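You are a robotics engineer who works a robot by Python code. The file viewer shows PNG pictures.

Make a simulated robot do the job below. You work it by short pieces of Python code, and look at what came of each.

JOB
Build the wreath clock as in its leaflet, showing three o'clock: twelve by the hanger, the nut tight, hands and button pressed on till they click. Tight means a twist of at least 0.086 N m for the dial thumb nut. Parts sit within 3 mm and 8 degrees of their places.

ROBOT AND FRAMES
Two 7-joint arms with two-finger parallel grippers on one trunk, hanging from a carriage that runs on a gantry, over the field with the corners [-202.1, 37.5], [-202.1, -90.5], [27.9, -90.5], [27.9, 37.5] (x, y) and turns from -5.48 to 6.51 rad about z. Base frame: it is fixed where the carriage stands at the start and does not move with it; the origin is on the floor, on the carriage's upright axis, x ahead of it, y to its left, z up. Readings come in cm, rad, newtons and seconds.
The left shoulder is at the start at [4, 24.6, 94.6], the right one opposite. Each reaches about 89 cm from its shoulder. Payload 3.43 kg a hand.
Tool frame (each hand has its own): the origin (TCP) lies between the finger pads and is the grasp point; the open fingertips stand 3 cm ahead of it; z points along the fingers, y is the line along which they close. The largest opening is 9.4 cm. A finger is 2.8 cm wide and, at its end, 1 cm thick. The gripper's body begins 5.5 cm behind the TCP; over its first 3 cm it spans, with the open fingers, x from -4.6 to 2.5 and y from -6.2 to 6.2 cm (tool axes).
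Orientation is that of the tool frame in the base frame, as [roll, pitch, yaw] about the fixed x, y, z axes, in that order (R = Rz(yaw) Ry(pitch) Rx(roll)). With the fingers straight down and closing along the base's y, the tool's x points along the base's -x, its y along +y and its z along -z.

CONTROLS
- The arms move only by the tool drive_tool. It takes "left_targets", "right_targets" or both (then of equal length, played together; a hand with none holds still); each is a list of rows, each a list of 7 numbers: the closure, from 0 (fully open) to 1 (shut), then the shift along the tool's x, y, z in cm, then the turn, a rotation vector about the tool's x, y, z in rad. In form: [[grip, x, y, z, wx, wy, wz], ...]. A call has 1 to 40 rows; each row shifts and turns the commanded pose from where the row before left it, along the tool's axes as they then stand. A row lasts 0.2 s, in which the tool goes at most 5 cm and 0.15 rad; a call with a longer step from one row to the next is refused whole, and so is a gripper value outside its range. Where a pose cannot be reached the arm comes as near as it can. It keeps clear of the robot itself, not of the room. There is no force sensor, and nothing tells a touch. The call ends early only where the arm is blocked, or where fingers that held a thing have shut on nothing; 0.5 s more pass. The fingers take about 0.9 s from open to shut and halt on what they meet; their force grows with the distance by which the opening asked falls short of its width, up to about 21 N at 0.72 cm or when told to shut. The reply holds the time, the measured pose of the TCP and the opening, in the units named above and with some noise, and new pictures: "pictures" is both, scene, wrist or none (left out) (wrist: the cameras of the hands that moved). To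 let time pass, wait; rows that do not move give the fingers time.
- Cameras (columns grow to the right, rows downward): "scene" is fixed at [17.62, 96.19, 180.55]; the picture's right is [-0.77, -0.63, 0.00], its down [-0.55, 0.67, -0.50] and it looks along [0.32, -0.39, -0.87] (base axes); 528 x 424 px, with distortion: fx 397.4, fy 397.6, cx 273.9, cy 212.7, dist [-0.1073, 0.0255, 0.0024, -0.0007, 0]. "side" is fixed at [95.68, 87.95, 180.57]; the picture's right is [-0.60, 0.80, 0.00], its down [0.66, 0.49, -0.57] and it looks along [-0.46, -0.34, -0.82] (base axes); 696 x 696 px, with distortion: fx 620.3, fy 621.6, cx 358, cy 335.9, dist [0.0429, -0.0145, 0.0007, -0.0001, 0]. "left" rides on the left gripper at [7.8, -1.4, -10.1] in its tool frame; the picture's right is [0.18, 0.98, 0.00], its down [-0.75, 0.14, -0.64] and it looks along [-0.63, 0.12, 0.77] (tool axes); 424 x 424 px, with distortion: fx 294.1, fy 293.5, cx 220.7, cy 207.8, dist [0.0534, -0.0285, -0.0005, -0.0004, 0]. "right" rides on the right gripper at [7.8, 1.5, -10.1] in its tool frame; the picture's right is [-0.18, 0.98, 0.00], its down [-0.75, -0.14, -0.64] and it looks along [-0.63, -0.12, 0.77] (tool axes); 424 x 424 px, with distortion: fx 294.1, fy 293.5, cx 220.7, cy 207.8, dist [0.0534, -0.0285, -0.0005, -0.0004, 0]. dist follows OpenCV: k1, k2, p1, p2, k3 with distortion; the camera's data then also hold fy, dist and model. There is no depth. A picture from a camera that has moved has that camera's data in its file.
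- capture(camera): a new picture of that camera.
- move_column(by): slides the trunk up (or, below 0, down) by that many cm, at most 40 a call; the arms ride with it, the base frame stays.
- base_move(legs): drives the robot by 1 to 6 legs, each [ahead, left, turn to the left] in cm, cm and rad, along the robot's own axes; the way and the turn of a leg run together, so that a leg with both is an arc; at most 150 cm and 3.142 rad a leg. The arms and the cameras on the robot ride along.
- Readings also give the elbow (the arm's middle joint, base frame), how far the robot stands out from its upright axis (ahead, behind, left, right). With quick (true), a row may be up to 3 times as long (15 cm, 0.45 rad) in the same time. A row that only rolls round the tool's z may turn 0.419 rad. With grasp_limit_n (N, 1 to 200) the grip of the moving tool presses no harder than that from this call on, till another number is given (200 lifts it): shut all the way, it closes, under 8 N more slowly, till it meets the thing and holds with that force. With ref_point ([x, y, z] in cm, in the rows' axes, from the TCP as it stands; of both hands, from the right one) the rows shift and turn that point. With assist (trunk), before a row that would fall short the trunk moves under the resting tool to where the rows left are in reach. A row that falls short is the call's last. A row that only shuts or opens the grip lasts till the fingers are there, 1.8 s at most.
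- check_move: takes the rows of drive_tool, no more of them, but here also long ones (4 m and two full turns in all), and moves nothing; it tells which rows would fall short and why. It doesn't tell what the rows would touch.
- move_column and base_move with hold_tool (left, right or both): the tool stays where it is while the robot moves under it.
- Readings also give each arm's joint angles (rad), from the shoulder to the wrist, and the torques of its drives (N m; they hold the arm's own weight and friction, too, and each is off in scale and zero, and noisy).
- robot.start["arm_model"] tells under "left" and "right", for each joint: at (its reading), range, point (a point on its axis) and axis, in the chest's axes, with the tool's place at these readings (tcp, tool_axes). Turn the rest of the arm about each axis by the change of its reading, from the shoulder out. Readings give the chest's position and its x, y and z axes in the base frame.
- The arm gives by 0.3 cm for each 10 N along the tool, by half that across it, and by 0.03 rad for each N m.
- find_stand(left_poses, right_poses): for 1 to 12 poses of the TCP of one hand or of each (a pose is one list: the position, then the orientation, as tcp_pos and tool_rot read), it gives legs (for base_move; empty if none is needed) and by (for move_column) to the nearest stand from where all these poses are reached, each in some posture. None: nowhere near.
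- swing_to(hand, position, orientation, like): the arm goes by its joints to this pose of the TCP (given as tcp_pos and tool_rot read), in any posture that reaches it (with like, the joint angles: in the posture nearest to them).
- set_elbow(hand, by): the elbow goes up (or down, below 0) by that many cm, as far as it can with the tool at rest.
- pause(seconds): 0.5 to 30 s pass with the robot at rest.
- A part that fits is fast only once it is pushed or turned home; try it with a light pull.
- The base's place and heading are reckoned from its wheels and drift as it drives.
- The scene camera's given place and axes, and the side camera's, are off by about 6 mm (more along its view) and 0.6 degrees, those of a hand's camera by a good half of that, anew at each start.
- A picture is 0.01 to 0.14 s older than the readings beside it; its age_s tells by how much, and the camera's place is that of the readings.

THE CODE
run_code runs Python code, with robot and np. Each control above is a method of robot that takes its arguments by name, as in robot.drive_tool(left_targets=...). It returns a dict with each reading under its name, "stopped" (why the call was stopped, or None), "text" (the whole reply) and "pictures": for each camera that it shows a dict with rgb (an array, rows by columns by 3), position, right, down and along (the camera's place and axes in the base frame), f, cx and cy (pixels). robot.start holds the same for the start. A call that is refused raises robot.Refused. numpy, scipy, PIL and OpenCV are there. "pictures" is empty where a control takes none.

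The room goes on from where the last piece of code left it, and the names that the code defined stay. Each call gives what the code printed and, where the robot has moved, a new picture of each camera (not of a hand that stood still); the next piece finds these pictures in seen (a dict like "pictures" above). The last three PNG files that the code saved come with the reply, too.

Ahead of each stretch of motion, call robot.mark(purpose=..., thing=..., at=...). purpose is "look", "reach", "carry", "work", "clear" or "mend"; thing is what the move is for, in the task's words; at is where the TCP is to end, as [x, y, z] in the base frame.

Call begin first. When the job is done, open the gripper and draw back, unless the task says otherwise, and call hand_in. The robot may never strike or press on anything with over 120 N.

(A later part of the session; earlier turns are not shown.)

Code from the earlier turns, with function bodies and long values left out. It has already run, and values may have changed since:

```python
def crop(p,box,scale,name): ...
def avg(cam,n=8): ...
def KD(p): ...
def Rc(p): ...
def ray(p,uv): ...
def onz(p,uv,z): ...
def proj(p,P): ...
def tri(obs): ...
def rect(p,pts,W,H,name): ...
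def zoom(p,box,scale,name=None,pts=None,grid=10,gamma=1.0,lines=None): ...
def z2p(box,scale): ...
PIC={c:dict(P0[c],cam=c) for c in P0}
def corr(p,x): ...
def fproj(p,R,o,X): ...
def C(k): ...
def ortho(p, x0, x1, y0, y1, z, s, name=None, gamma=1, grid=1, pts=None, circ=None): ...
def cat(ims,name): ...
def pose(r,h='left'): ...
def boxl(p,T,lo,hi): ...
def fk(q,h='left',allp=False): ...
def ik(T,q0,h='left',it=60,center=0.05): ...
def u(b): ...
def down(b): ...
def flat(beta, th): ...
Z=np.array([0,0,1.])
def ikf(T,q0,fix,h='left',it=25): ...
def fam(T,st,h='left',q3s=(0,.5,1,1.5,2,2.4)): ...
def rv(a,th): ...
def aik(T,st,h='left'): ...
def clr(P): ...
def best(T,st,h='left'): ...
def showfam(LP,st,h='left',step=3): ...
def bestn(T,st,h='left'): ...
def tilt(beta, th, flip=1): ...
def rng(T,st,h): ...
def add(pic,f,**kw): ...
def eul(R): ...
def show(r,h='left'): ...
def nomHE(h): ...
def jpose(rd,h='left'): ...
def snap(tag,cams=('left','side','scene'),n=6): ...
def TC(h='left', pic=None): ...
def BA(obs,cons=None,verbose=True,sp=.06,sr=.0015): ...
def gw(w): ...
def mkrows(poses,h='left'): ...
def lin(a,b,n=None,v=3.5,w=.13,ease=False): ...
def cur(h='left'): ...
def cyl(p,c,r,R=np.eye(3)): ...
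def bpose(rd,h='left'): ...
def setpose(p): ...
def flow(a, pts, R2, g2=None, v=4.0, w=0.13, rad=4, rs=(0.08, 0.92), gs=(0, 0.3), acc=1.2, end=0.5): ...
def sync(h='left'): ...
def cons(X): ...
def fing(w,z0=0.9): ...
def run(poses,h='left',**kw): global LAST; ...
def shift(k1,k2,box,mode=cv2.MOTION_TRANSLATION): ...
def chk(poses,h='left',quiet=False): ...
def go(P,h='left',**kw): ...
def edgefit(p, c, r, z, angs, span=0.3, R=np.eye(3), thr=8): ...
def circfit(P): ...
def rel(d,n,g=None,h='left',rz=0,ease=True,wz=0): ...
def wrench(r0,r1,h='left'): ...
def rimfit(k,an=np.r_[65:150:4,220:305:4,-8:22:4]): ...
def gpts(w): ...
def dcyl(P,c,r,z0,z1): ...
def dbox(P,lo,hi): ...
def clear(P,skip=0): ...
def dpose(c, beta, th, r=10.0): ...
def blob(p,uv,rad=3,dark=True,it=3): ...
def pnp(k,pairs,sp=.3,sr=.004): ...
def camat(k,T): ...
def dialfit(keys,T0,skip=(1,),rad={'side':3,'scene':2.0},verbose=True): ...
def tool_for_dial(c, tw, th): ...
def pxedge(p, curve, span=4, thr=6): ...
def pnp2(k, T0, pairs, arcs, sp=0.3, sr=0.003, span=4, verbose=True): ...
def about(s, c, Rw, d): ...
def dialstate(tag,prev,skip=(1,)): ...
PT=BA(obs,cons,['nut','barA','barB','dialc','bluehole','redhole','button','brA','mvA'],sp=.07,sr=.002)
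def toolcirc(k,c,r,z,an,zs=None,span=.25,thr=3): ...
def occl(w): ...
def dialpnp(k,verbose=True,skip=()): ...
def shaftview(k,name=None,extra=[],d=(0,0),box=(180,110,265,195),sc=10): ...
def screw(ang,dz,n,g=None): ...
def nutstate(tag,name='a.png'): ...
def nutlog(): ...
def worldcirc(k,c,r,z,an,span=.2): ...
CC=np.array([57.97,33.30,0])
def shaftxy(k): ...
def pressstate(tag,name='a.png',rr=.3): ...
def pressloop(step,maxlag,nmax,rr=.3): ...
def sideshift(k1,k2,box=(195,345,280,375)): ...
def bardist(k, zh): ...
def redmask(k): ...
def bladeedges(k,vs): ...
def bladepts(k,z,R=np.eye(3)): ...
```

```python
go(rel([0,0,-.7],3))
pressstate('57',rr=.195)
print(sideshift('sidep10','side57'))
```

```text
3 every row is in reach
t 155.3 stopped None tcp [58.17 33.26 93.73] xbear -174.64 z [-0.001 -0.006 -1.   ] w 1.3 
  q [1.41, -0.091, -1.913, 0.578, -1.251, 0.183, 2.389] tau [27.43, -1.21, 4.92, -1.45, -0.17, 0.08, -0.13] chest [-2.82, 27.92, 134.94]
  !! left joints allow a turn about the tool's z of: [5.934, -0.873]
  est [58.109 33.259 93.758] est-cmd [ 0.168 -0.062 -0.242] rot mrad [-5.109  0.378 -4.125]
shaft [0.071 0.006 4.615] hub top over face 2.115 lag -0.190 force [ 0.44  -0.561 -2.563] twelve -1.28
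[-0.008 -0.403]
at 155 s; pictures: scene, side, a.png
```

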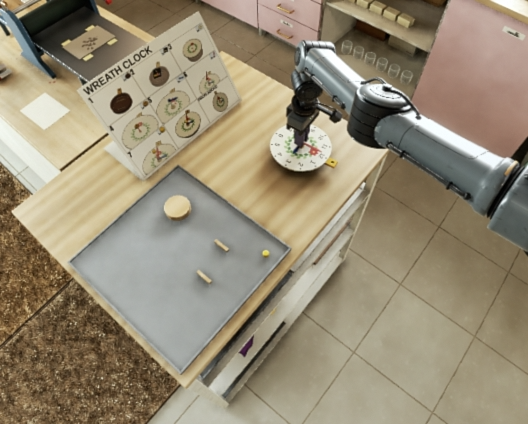

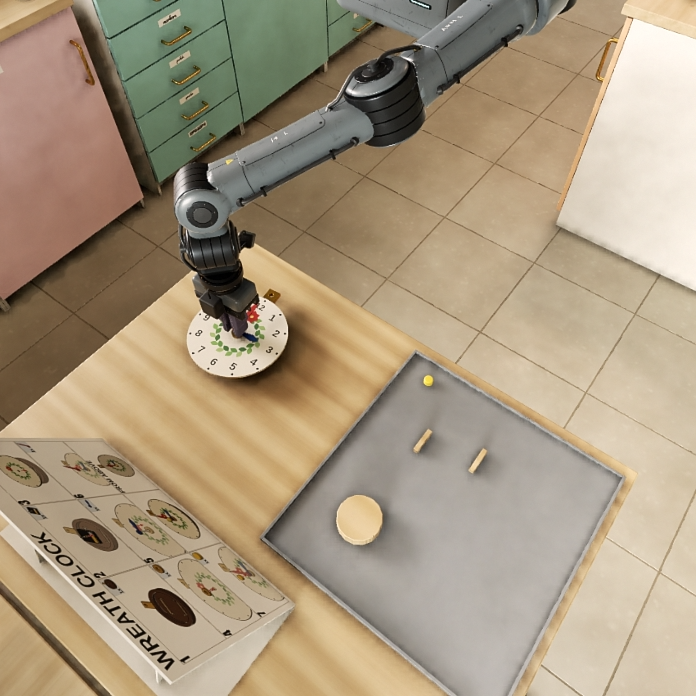

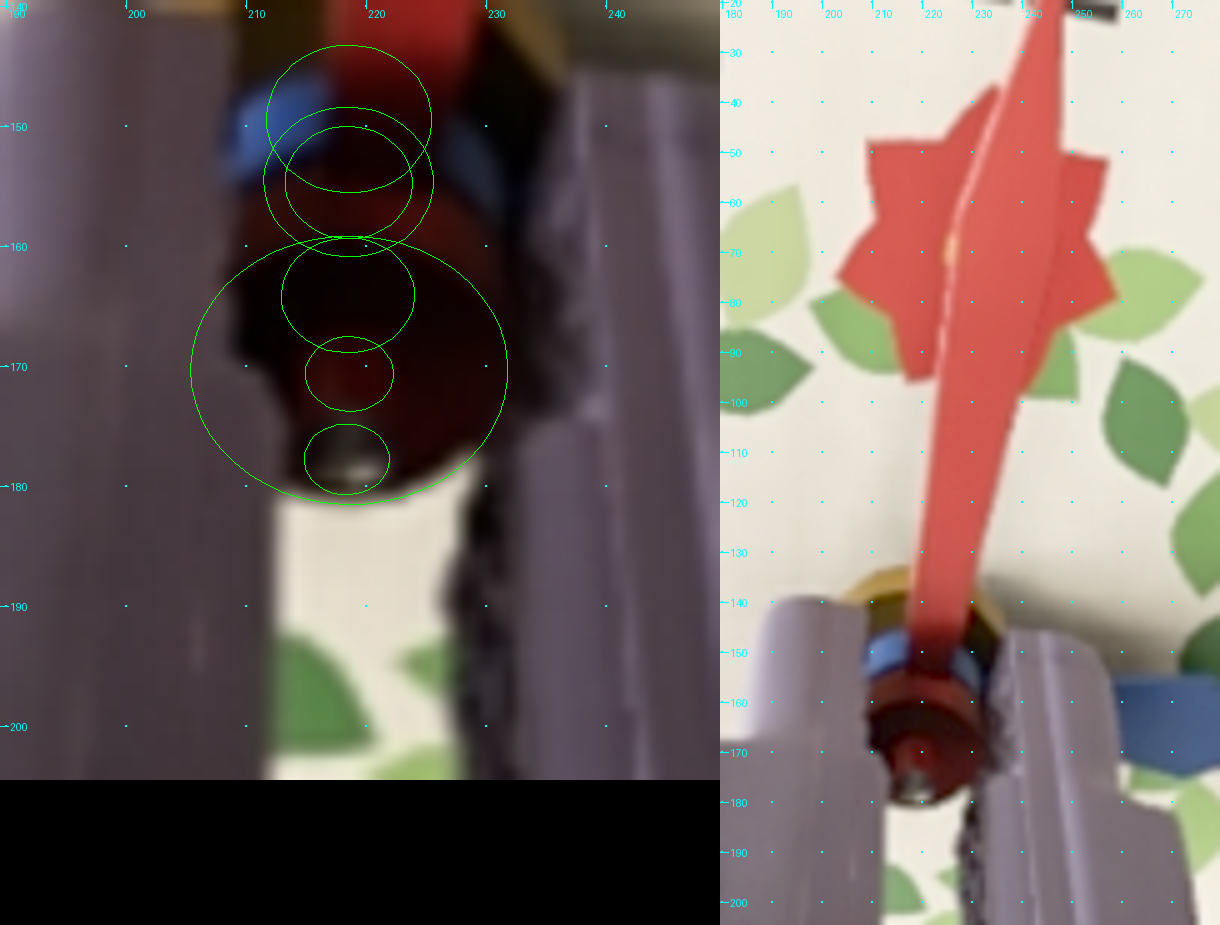

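```python
go(rel([0,0,.26],2))
robot.mark(purpose='clear',thing='minute hand',at=[57.95,33.3,96.0])
go(rel([0,0,0],1,g=gw(2.6)))
snap('58'); c,n=dialpnp('left58'); print(shaftxy('left58')); print(sideshift('sidep10','side58'), sideshift('side54','side58'))
k='left58'
cat([zoom(PIC[k],(180,125,260,205),10,gamma=.55),zoom(PIC[k],(120,0,320,220),4,gamma=.7)],'a.png')
cat([zoom(PIC['side58'],(408,361,448,401),16),zoom(PIC['scene58'],(250,238,282,270),20)],'b.png')
s=cur(); BT=PT['button']
P1=rel([0,0,-2.0],3)
hv=np.array([BT[0],BT[1],92.0])
P=flow(s,[s[0]+[0,0,3.5],hv+[0,0,3.0],hv],s[1],v=4.0,acc=.9,rad=3,end=.5)
print(chk(P)); clear(P)
for p in P: print(p[0])
```

```text
2 every row is in reach
t 156.0 stopped None tcp [58.15 33.31 93.62] xbear -174.52 z [-0.001 -0.006 -1.   ] w 1.3 
  q [1.407, -0.093, -1.915, 0.572, -1.25, 0.183, 2.388] tau [25.14, -0.94, 4.34, -1.46, 0.13, -0.11, -0.13] chest [-2.82, 27.93, 134.96]
  !! left joints allow a turn about the tool's z of: [5.934, -0.873]
  est [58.099 33.321 93.63 ] est-cmd [ 0.158  0.001 -0.11 ] rot mrad [-4.508  0.398 -2.079]
1 every row is in reach
t 156.8 stopped None tcp [57.95 33.37 93.66] xbear -174.64 z [-0.001 -0.006 -1.   ] w 2.59 
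  q [1.405, -0.096, -1.916, 0.567, -1.248, 0.185, 2.386] tau [26.51, -0.87, 4.84, -1.33, 0.01, -0.04, -0.07] chest [-2.82, 27.93, 134.95]
  !! left joints allow a turn about the tool's z of: [5.934, -0.873]
  est [57.977 33.322 93.62 ] est-cmd [ 0.036  0.002 -0.12 ] rot mrad [-5.102  0.422 -3.666]
left58 dots [1, 2, 3, 4, 6, 8, 9, 10] res 0.04 off [ 0.042  0.034 -0.117] mrad [ 1.3 -1.1 -6.8] 
   face centre in tool [ 0.07  -0.03   4.503] normal [-0.    -0.004 -1.   ] twelve in tool -1.35
[0.059 0.01  4.502]
[ 0.306 -0.119] [ 0.261 -0.17 ]
15 every row is in reach
True
{'shaft': (1.01, 1.3), 'dial': (2.74, 1.3), 'button': (1.72, 15.0), 'tray': (2.67, 15.0), 'table': (2.95, 15.0), 'rim': (2.88, 15.0)}
[57.941 33.32  94.288]
[57.895 33.429 95.646]
[57.282 34.893 96.978]
[56.121 37.664 96.937]
[54.713 41.025 96.703]
[53.305 44.386 96.469]
[51.897 47.747 96.234]
[50.489 51.108 96.   ]
[49.081 54.469 95.766]
[47.673 57.83  95.531]
[46.265 61.191 95.297]
[45.145 63.864 94.982]
[44.537 65.314 93.716]
[44.481 65.449 92.456]
[44.481 65.449 92.   ]
at 157 s; pictures: scene, left, side, a.png, b.png
```

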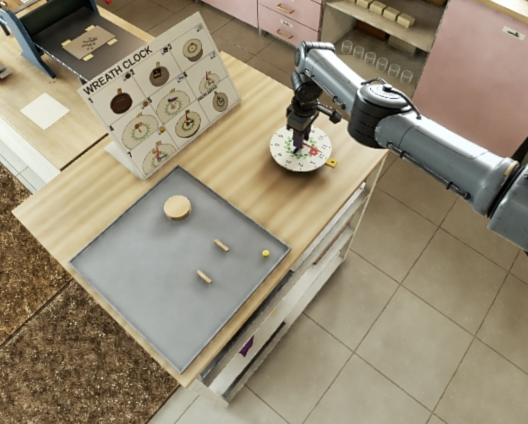

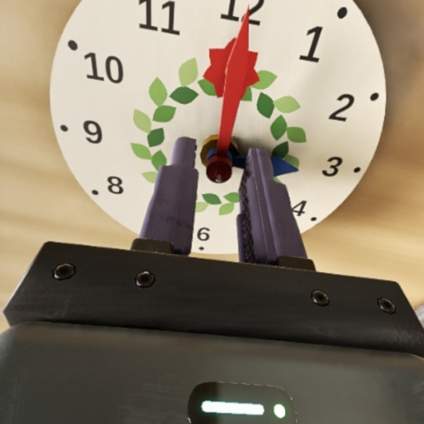

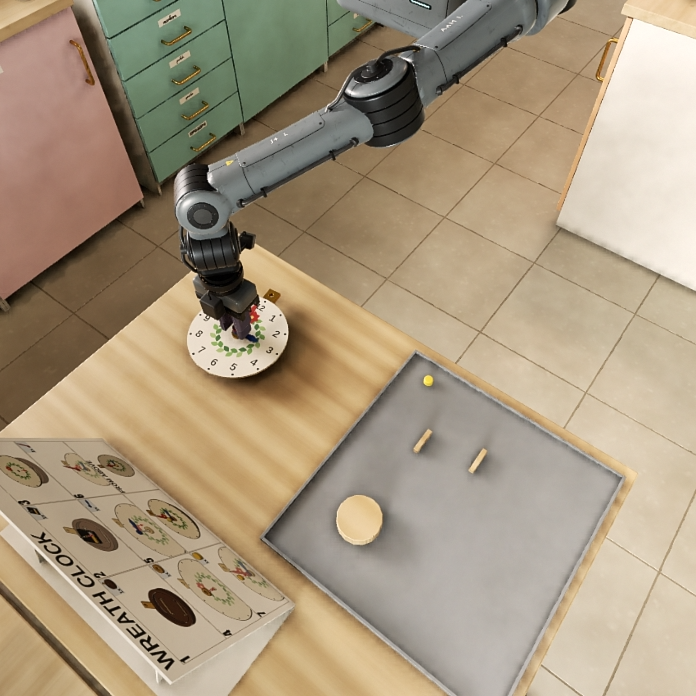

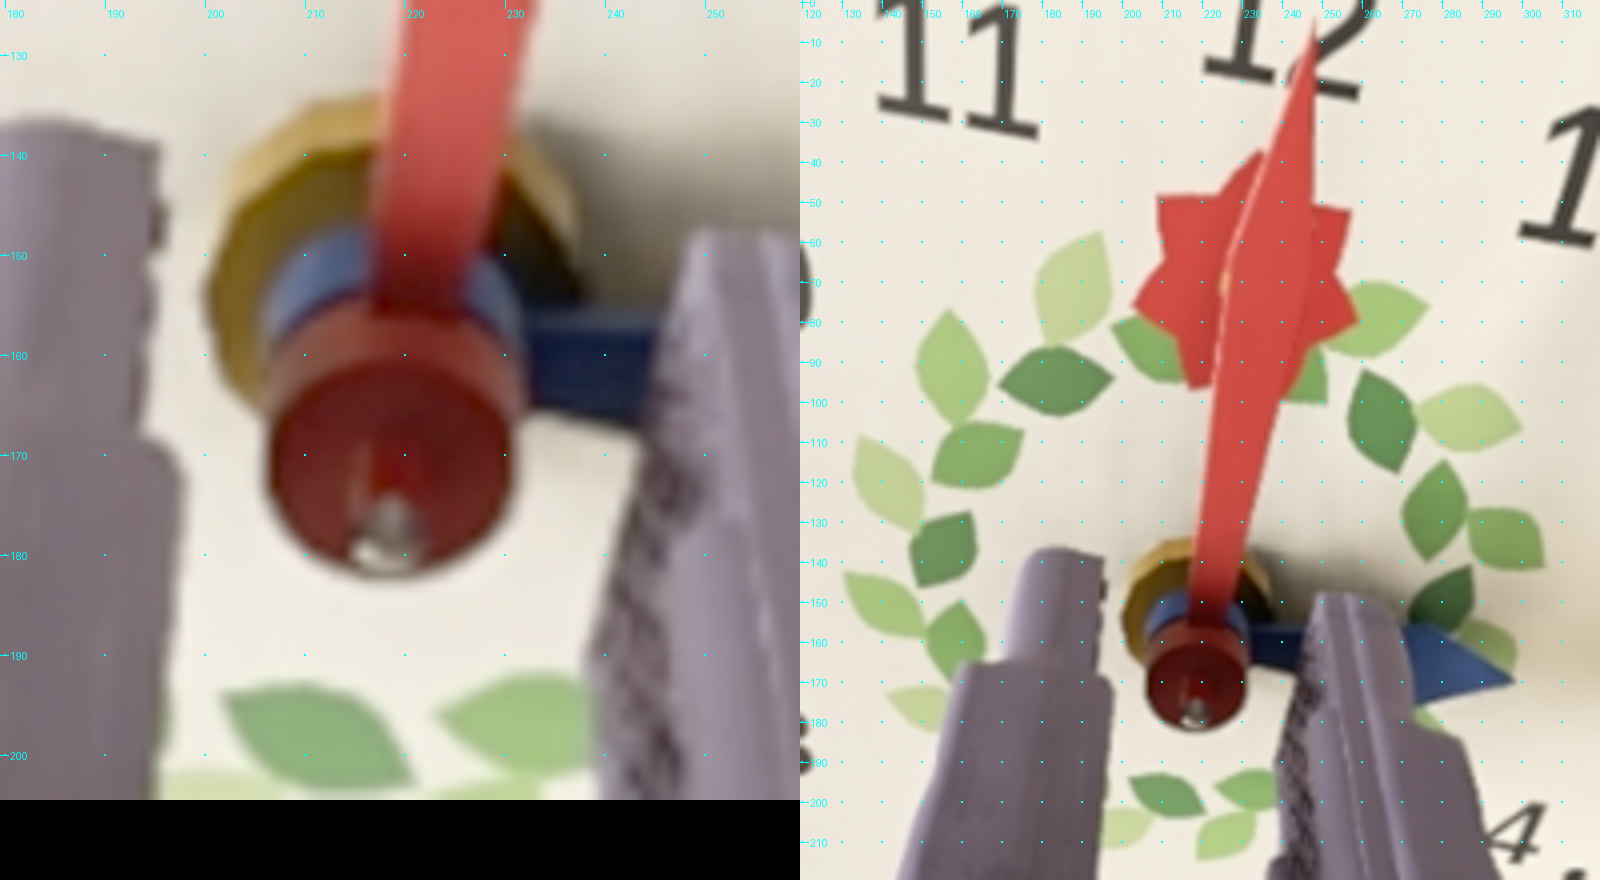

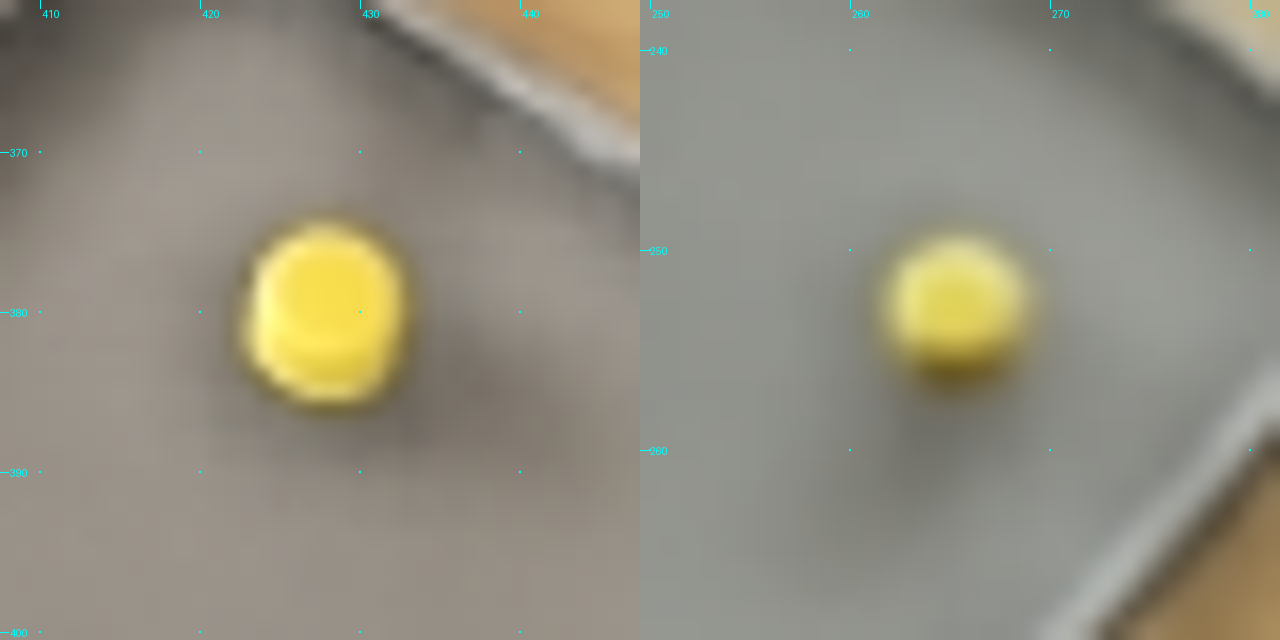

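```python
hv=np.array([BT[0]-.05,BT[1]+.05,91.7])
robot.mark(purpose='reach',thing='button',at=[44.45,65.5,89.9])
P=flow(s,[s[0]+[0,0,3.5],hv+[0,0,3.0],hv],s[1],v=4.0,acc=.9,rad=3,end=.5)
go(P)
snap('59'); k='left59'
cam=C(k)
cat([zoom(cam,(180,125,260,205),10,gamma=.8,lines=[cyl(cam,BT,.75),cyl(cam,[BT[0],BT[1],86.55],.75)]),zoom(cam,(180,125,260,205),10,gamma=.8)],'a.png')
```

```text
15 every row is in reach
t 160.2 stopped None tcp [44.47 65.35 91.27] xbear -174.64 z [-0.002 -0.006 -1.   ] w 2.59 
  q [1.408, 0.956, -1.88, 1.553, -1.126, -0.084, 2.257] tau [18.98, 2.4, 8.96, 1.33, -0.02, -0.04, 0.0] chest [-2.82, 27.93, 134.91]
  !! left joints allow a turn about the tool's z of: [5.411, -0.698]
  est [44.472 65.396 91.298] est-cmd [ 0.041 -0.103 -0.402] rot mrad [-4.484  1.075 -3.548]
at 160 s; pictures: scene, left, side, a.png
```

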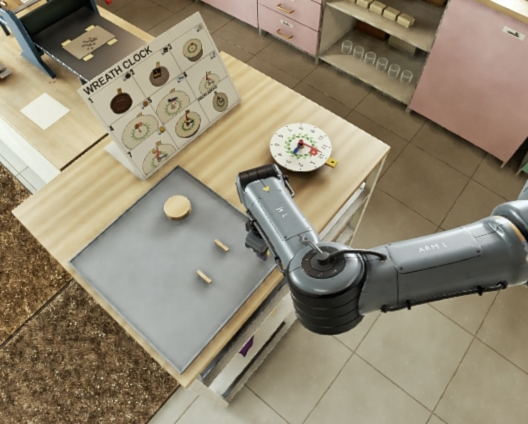

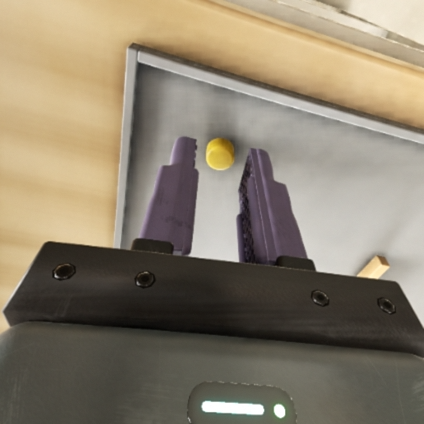

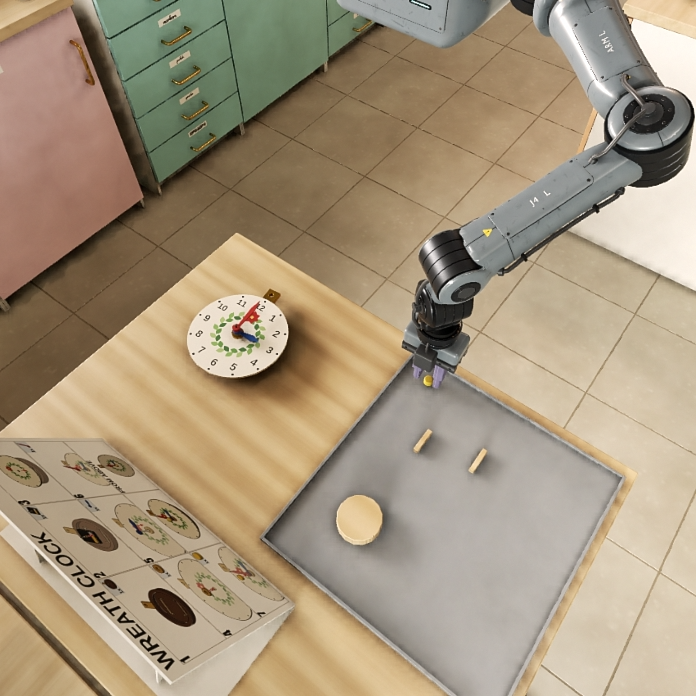

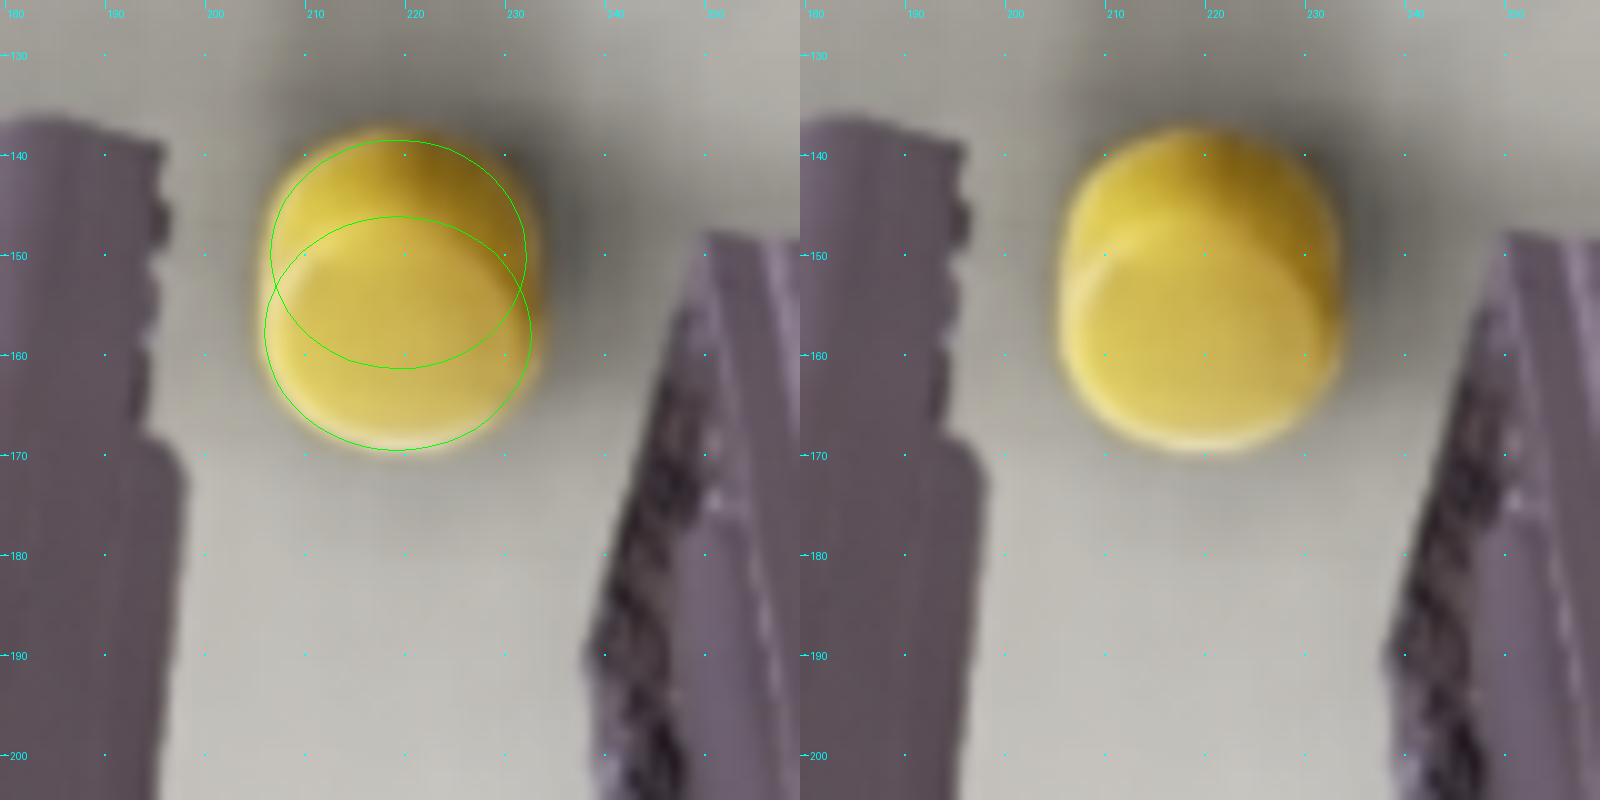

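```python
k='left59'
b0=toolcirc(k,(0,.05),.8,4.75,np.arange(-90,71,8),zs=[4.65,4.75,4.85])
b1=toolcirc(k,(0,.05),.78,3.85,np.arange(95,250,8),zs=[3.75,3.85,3.95])
cat([zoom(PIC['side59'],(178,276,298,396),7),zoom(PIC['scene59'],(262,108,342,188),10)],'b.png')
```

```text
left59 4.65 (array([0.016, 0.077, 0.803]), np.float64(0.005172131659483159), 21)
left59 4.75 (array([-0.038,  0.087,  0.809]), np.float64(0.005202141409329619), 21)
left59 4.85 (array([-0.093,  0.097,  0.814]), np.float64(0.00523207994029018), 21)
left59 3.75 (array([0.038, 0.074, 0.792]), np.float64(0.0028385766712408778), 20)
left59 3.85 (array([-0.02 ,  0.084,  0.797]), np.float64(0.002857602836278561), 20)
left59 3.95 (array([-0.078,  0.095,  0.803]), np.float64(0.0028766052822511434), 20)
at 160 s; pictures: b.png
```

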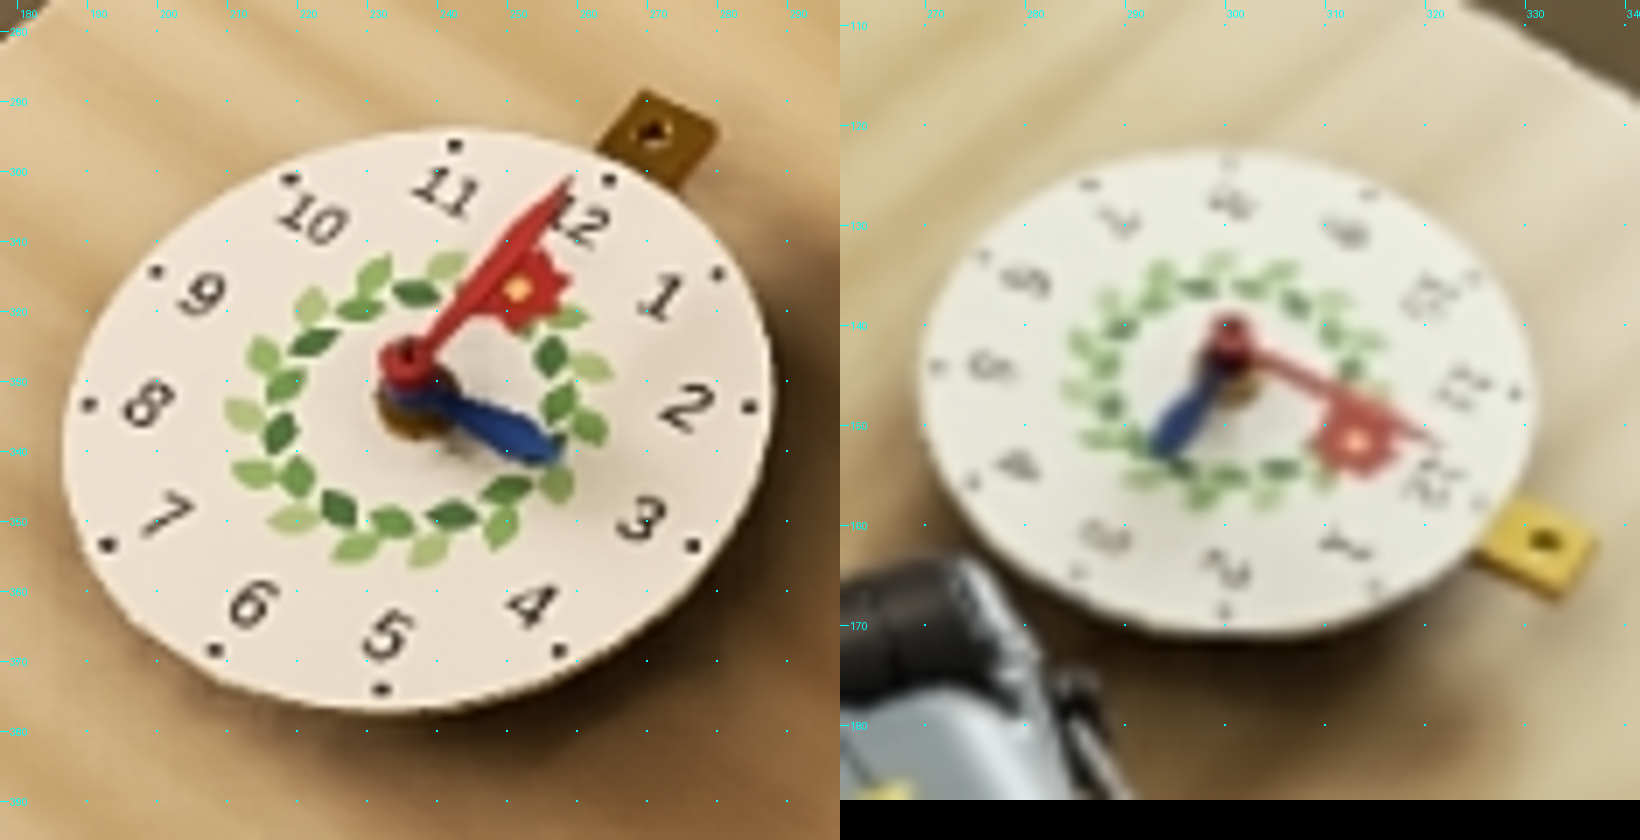

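```python
go(rel([-.02,.05,1.55],4))
snap('60',('left','side')); k='left60'
b0=toolcirc(k,(0,.03),.8,3.17,np.arange(-90,71,8),zs=[3.1,3.2,3.3])
b1=toolcirc(k,(0,.03),.8,2.3,np.arange(95,250,8),zs=[2.2,2.3,2.4])
cat([zoom(PIC[k],(180,125,260,205),10,gamma=.8),zoom(PIC['side60'],(403,356,453,406),16)],'a.png')
```

```text
4 every row is in reach
t 161.3 stopped None tcp [44.49 65.54 89.64] xbear -174.52 z [-0.002 -0.006 -1.   ] w 2.59 
  q [1.377, 0.941, -1.883, 1.522, -1.096, -0.089, 2.243] tau [19.42, 2.12, 9.07, 1.06, 0.03, -0.08, -0.02] chest [-2.82, 27.92, 134.91]
  !! left joints allow a turn about the tool's z of: [5.411, -0.873]
  est [44.486 65.531 89.715] est-cmd [ 0.041 -0.02  -0.435] rot mrad [-4.647  1.141 -1.801]
left60 3.1 (array([0.061, 0.046, 0.785]), np.float64(0.0038739945498921236), 21)
left60 3.2 (array([0.001, 0.057, 0.791]), np.float64(0.0039046554184384297), 21)
left60 3.3 (array([-0.059,  0.068,  0.797]), np.float64(0.003935346182079358), 21)
left60 2.2 (array([-0.013,  0.06 ,  0.738]), np.float64(0.008231765953105374), 19)
left60 2.3 (array([-0.078,  0.071,  0.743]), np.float64(0.008286034836098355), 19)
left60 2.4 (array([-0.143,  0.083,  0.749]), np.float64(0.008340186838792008), 19)
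at 161 s; pictures: scene, left, side, a.png
```

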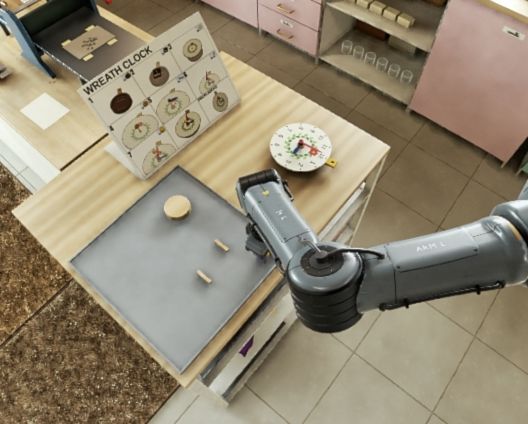

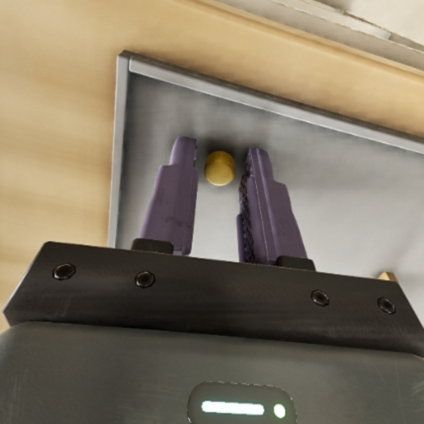

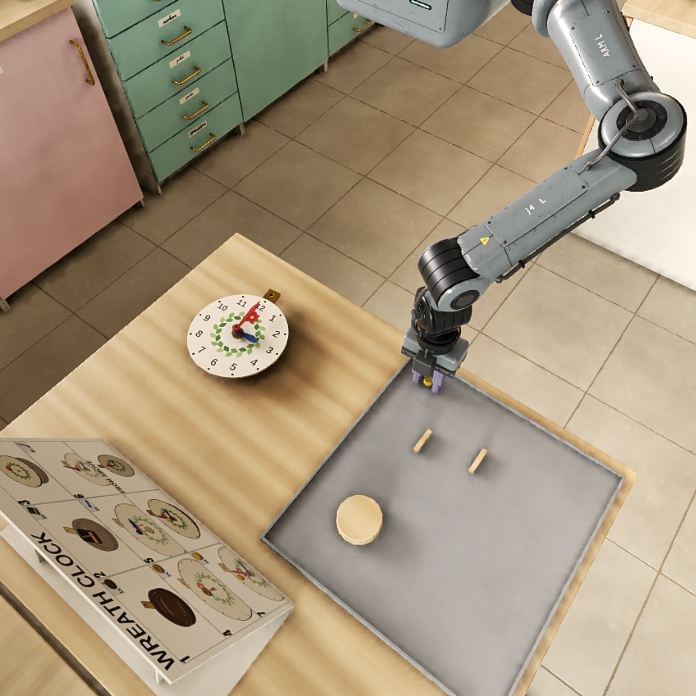

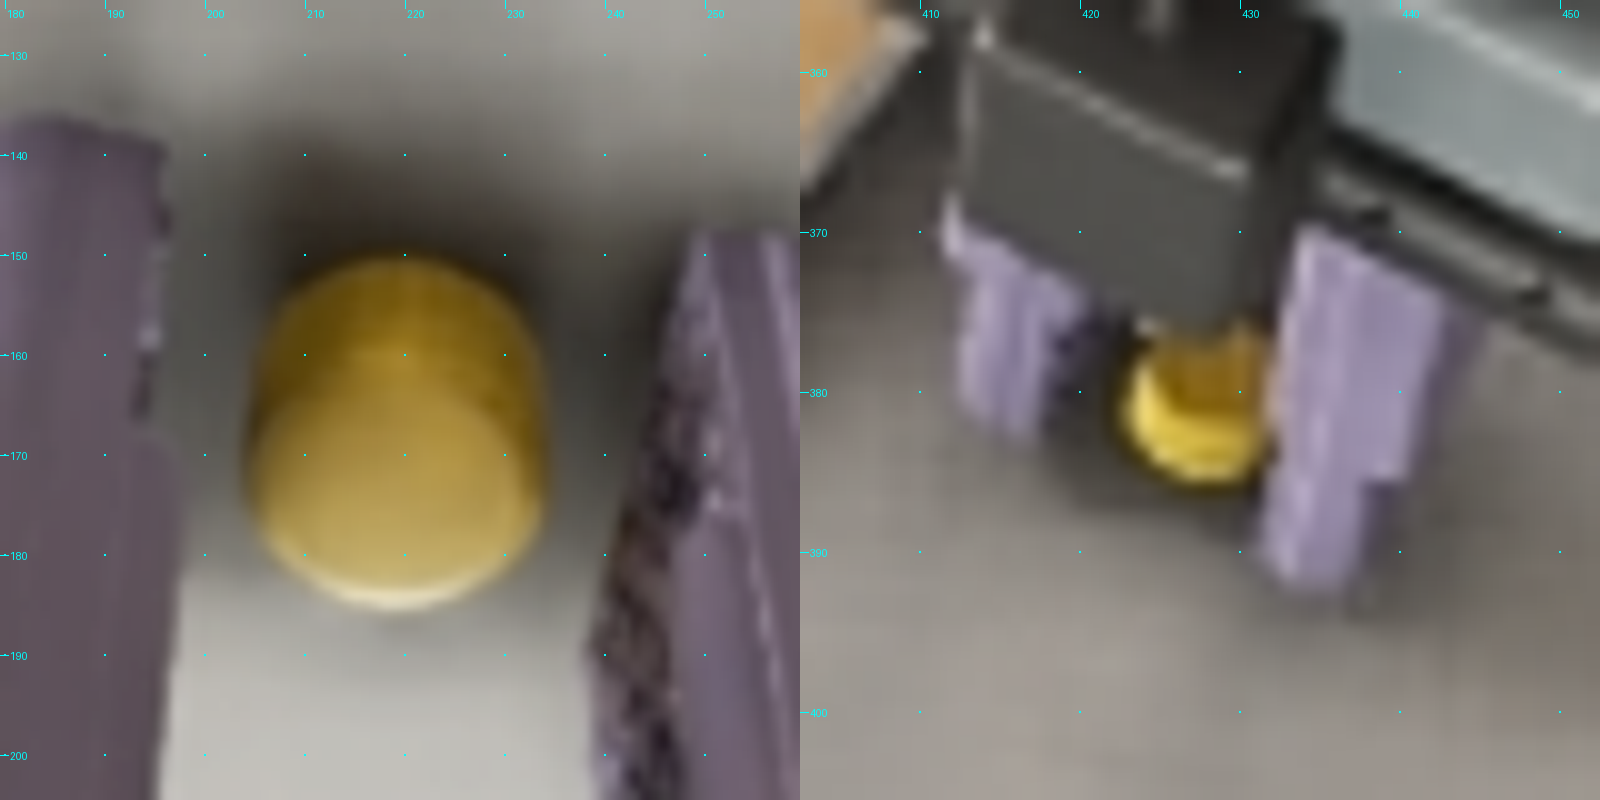

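```python
go(rel([0,0,0],1,g=1.0))
snap('61',('left','side')); k='left61'
b0=toolcirc(k,(0,.03),.8,3.17,np.arange(-50,55,6),zs=[3.1,3.2,3.3])
b1=toolcirc(k,(-.02,.03),.75,2.2,np.arange(125,200,6),zs=[2.2])
cat([zoom(PIC['left60'],(180,125,260,205),10,gamma=.6),zoom(PIC[k],(180,125,260,205),10,gamma=.6)],'a.png')
```

```text
1 every row is in reach
t 162.1 stopped None tcp [44.5  65.55 89.64] xbear -174.52 z [-0.002 -0.006 -1.   ] w 1.52 
  q [1.377, 0.941, -1.883, 1.522, -1.096, -0.089, 2.243] tau [19.13, 1.77, 9.02, 1.43, -0.09, 0.03, -0.07] chest [-2.82, 27.93, 134.91]
  !! left joints allow a turn about the tool's z of: [5.411, -0.873]
  est [44.492 65.537 89.715] est-cmd [ 0.047 -0.014 -0.435] rot mrad [-4.647  1.141 -1.801]
left61 3.1 (array([0.051, 0.009, 0.802]), np.float64(0.0024232174656861893), 18)
left61 3.2 (array([-0.009,  0.019,  0.808]), np.float64(0.002440137724711633), 18)
left61 3.3 (array([-0.07 ,  0.03 ,  0.813]), np.float64(0.0024570446769189846), 18)
Traceback (most recent call last):
  File "code103", line 4, in <module>
    b1=toolcirc(k,(-.02,.03),.75,2.2,np.arange(125,200,6),zs=[2.2])
  File "code59", line 7, in toolcirc
    for z_ in zs or [z]: cf=circfit([onz(tc,q,z_) for q in e]); print(k,z_,cf)
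                            ~~~~~~~^^^^^^^^^^^^^^^^^^^^^^^^^^^
  File "code37", line 21, in circfit
    P=np.array(P); s=least_squares(lambda x:np.linalg.norm(P[:,:2]-x[:2],axis=1)-x[2],[*P[:,:2].mean(0),np.std(P[:,:2],0).sum()*.7],loss='cauchy',f_scale=.03); return s.x,np.median(np.abs(s.fun)),len(P)
                                                                                        ~^^^^^^
IndexError: too many indices for array: array is 1-dimensional, but 2 were indexed
at 162 s; pictures: scene, left, side
```

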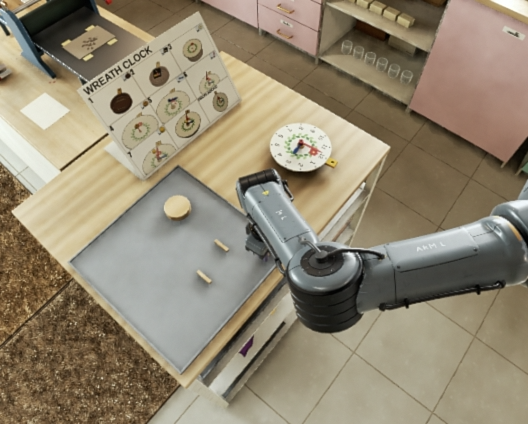

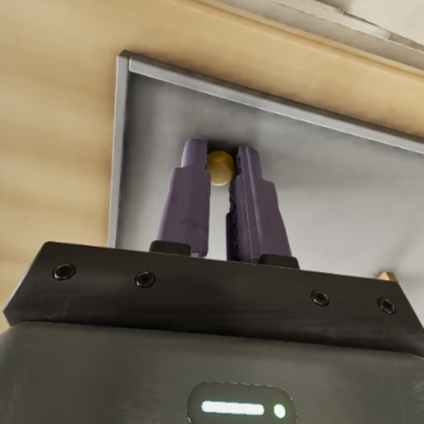

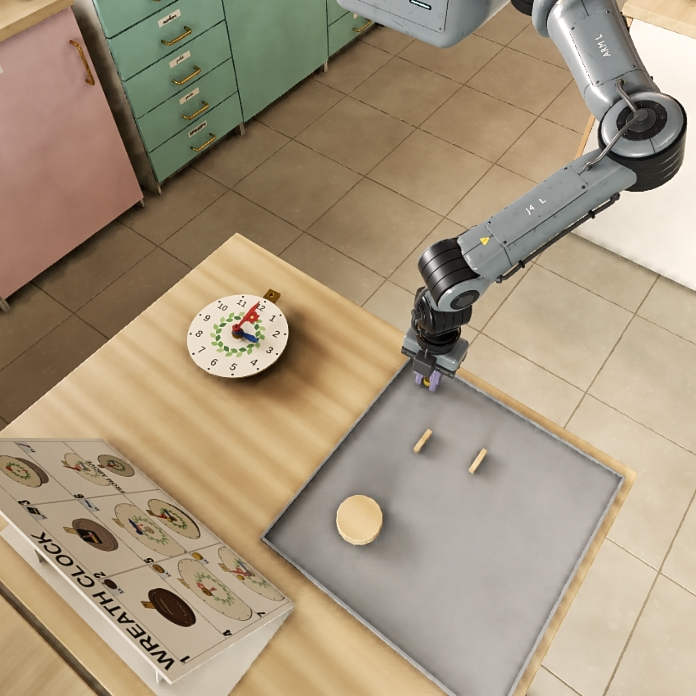

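```python
tc=TC('left','left61')
cat([zoom(PIC['left60'],(180,125,260,205),10,gamma=.6),zoom(tc,(180,125,260,205),10,gamma=.6,lines=[cyl(tc,(0,.02,3.19),.8),cyl(tc,(0,.02,2.2),.74)])],'a.png')
for t in ('59',):
    print(dialfit(['side'+t,'scene'+t],(CC+Z*88.98,rv(Z,np.radians(186.5))),skip=()))
print(dialfit(['side53','scene53'],(CC+Z*88.98,rv(Z,np.radians(186.5))),skip=()) if 'scene53' in PIC else None)
s=cur(); tgt=np.array([57.90,33.30,95.95])
P=flow(s,[s[0]+[0,0,4.5],tgt+[-1.5,4,1.2],tgt],s[1],v=3.4,acc=.7,rad=4,end=.4)
print(chk(P)); clear(P,1)
for p in P: print(p[0])
```

```text
dial face centre [57.978 33.254 89.033] twelve 186.72 tilt 0.17 toward 167 res 0.27
(array([57.978, 33.254, 89.033]), array([[-0.993,  0.117, -0.003],
       [-0.117, -0.993,  0.001],
       [-0.003,  0.001,  1.   ]]))
None
16 every row is in reach
True
{'button': (2.24, 2.3), 'shaft': (1.05, 16.0)}
[44.446 65.551 90.735]
[44.458 65.523 92.002]
[44.759 64.811 93.755]
[45.671 62.655 94.861]
[46.957 59.616 95.175]
[48.245 56.572 95.445]
[49.533 53.528 95.714]
[50.821 50.484 95.983]
[52.109 47.441 96.253]
[53.397 44.397 96.522]
[54.685 41.353 96.791]
[55.885 38.476 96.908]
[56.789 36.222 96.701]
[57.405 34.619 96.343]
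[57.768 33.652 96.056]
[57.9  33.3  95.95]
at 162 s; pictures: scene, side, a.png
```

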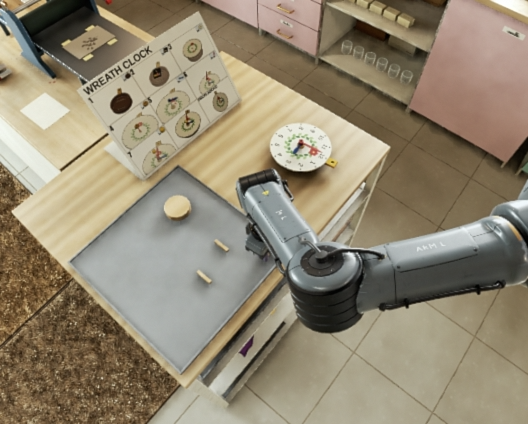

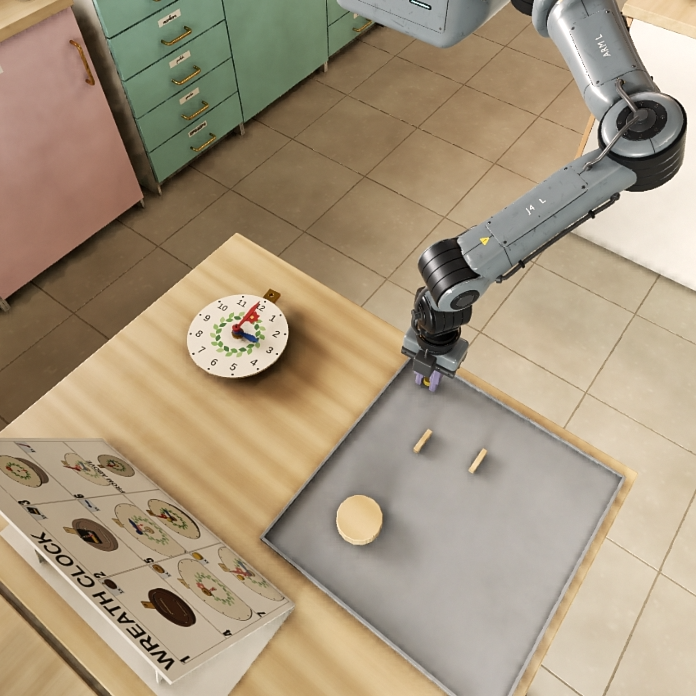

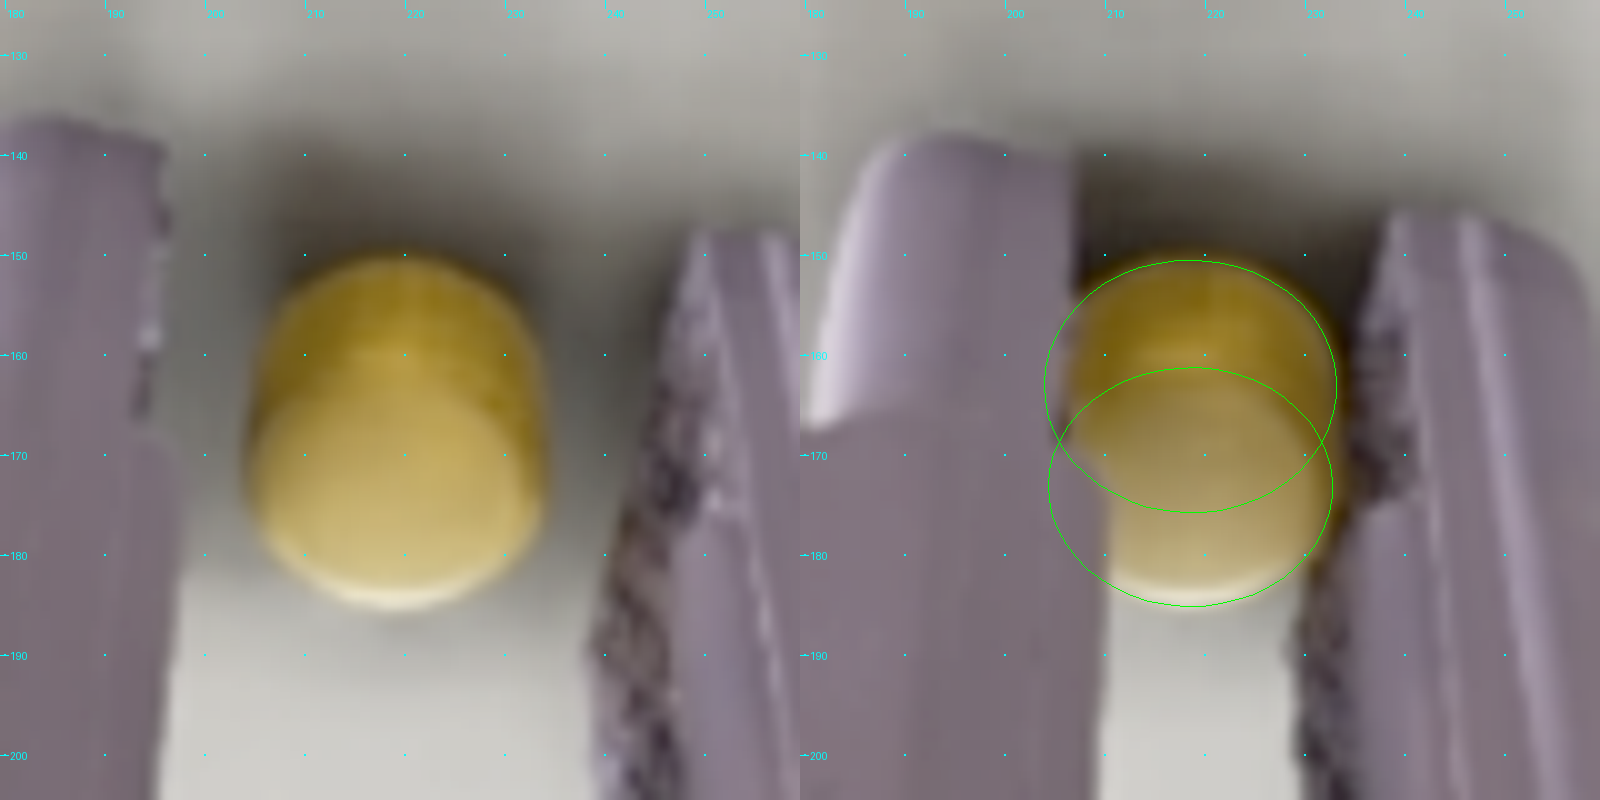

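```python
k='left58'; c,n,tw=PIC[k]['D']; print(c,shaftxy(k))
toolcirc(k,(0,.0),.7,2.38,np.arange(90,260,8),zs=[c[2]-2.1,c[2]-2.2,c[2]-2.3])
toolcirc(k,(0.05,.0),1.1,c[2],np.r_[np.arange(-85,-15,5),np.arange(35,60,5)],zs=[c[2]])
```

```text
[ 0.07  -0.03   4.503] [0.059 0.01  4.502]
left58 2.4025217962543652 (array([-0.05 ,  0.029,  0.672]), np.float64(0.004057467231736778), 22)
left58 2.302521796254365 (array([0.015, 0.017, 0.667]), np.float64(0.004028477503580263), 22)
left58 2.2025217962543655 (array([0.079, 0.006, 0.662]), np.float64(0.0039994448209484945), 22)
left58 4.502521796254365 (array([ 0.301, -0.085,  0.827]), np.float64(0.013735932296828068), 16)
at 162 s; pictures: none, as the robot has not moved
```

```python
s=cur(); tgt=np.array([57.92,33.33,95.9])
robot.mark(purpose='carry',thing='button',at=[57.92,33.33,94.4])
P=flow(s,[s[0]+[0,0,4.5],tgt+[-1.5,4,1.2],tgt],s[1],v=3.4,acc=.7,rad=4,end=.4)
go(P)
snap('62'); k='left62'; c,n=dialpnp(k); sx=shaftxy(k); print('shaft',sx)
HH=np.array([0.005,.02,3.17])
try: toolcirc(k,(0,.03),.8,3.17,np.arange(-50,55,6),zs=[3.17])
except Exception as e: print('fit',e)
cat([shaftview(k,None,box=(180,125,260,205),sc=10,d=(sx-c)[:2],extra=[(*HH,.8),(0,.02,2.2,.74)]),zoom(PIC[k],(180,125,260,205),10,gamma=.6)],'a.png')
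```

```text
16 every row is in reach
t 165.7 stopped None tcp [58.07 33.43 95.52] xbear -174.52 z [-0.002 -0.004 -1.   ] w 1.51 
  q [1.442, -0.059, -1.878, 0.644, -1.285, 0.161, 2.41] tau [27.22, -0.19, 5.72, -0.86, 0.08, -0.1, 0.0] chest [-2.82, 27.92, 134.93]
  !! left joints allow a turn about the tool's z of: [5.934, -0.873]
  est [58.017 33.384 95.573] est-cmd [ 0.097  0.054 -0.327] rot mrad [-3.37   1.769 -2.368]
left62 dots [2, 3, 4, 7, 8, 9, 10] res 0.03 off [-0.024  0.017 -0.013] mrad [ 0.1 -1.2 -7.5] 
   face centre in tool [ 0.001 -0.048  6.559] normal [ 0.001 -0.003 -1.   ] twelve in tool -1.31
shaft [-0.01  -0.008  6.559]
left62 3.17 (array([0.055, 0.017, 0.765]), np.float64(0.007496382677151636), 18)
at 166 s; pictures: scene, left, side, a.png
```

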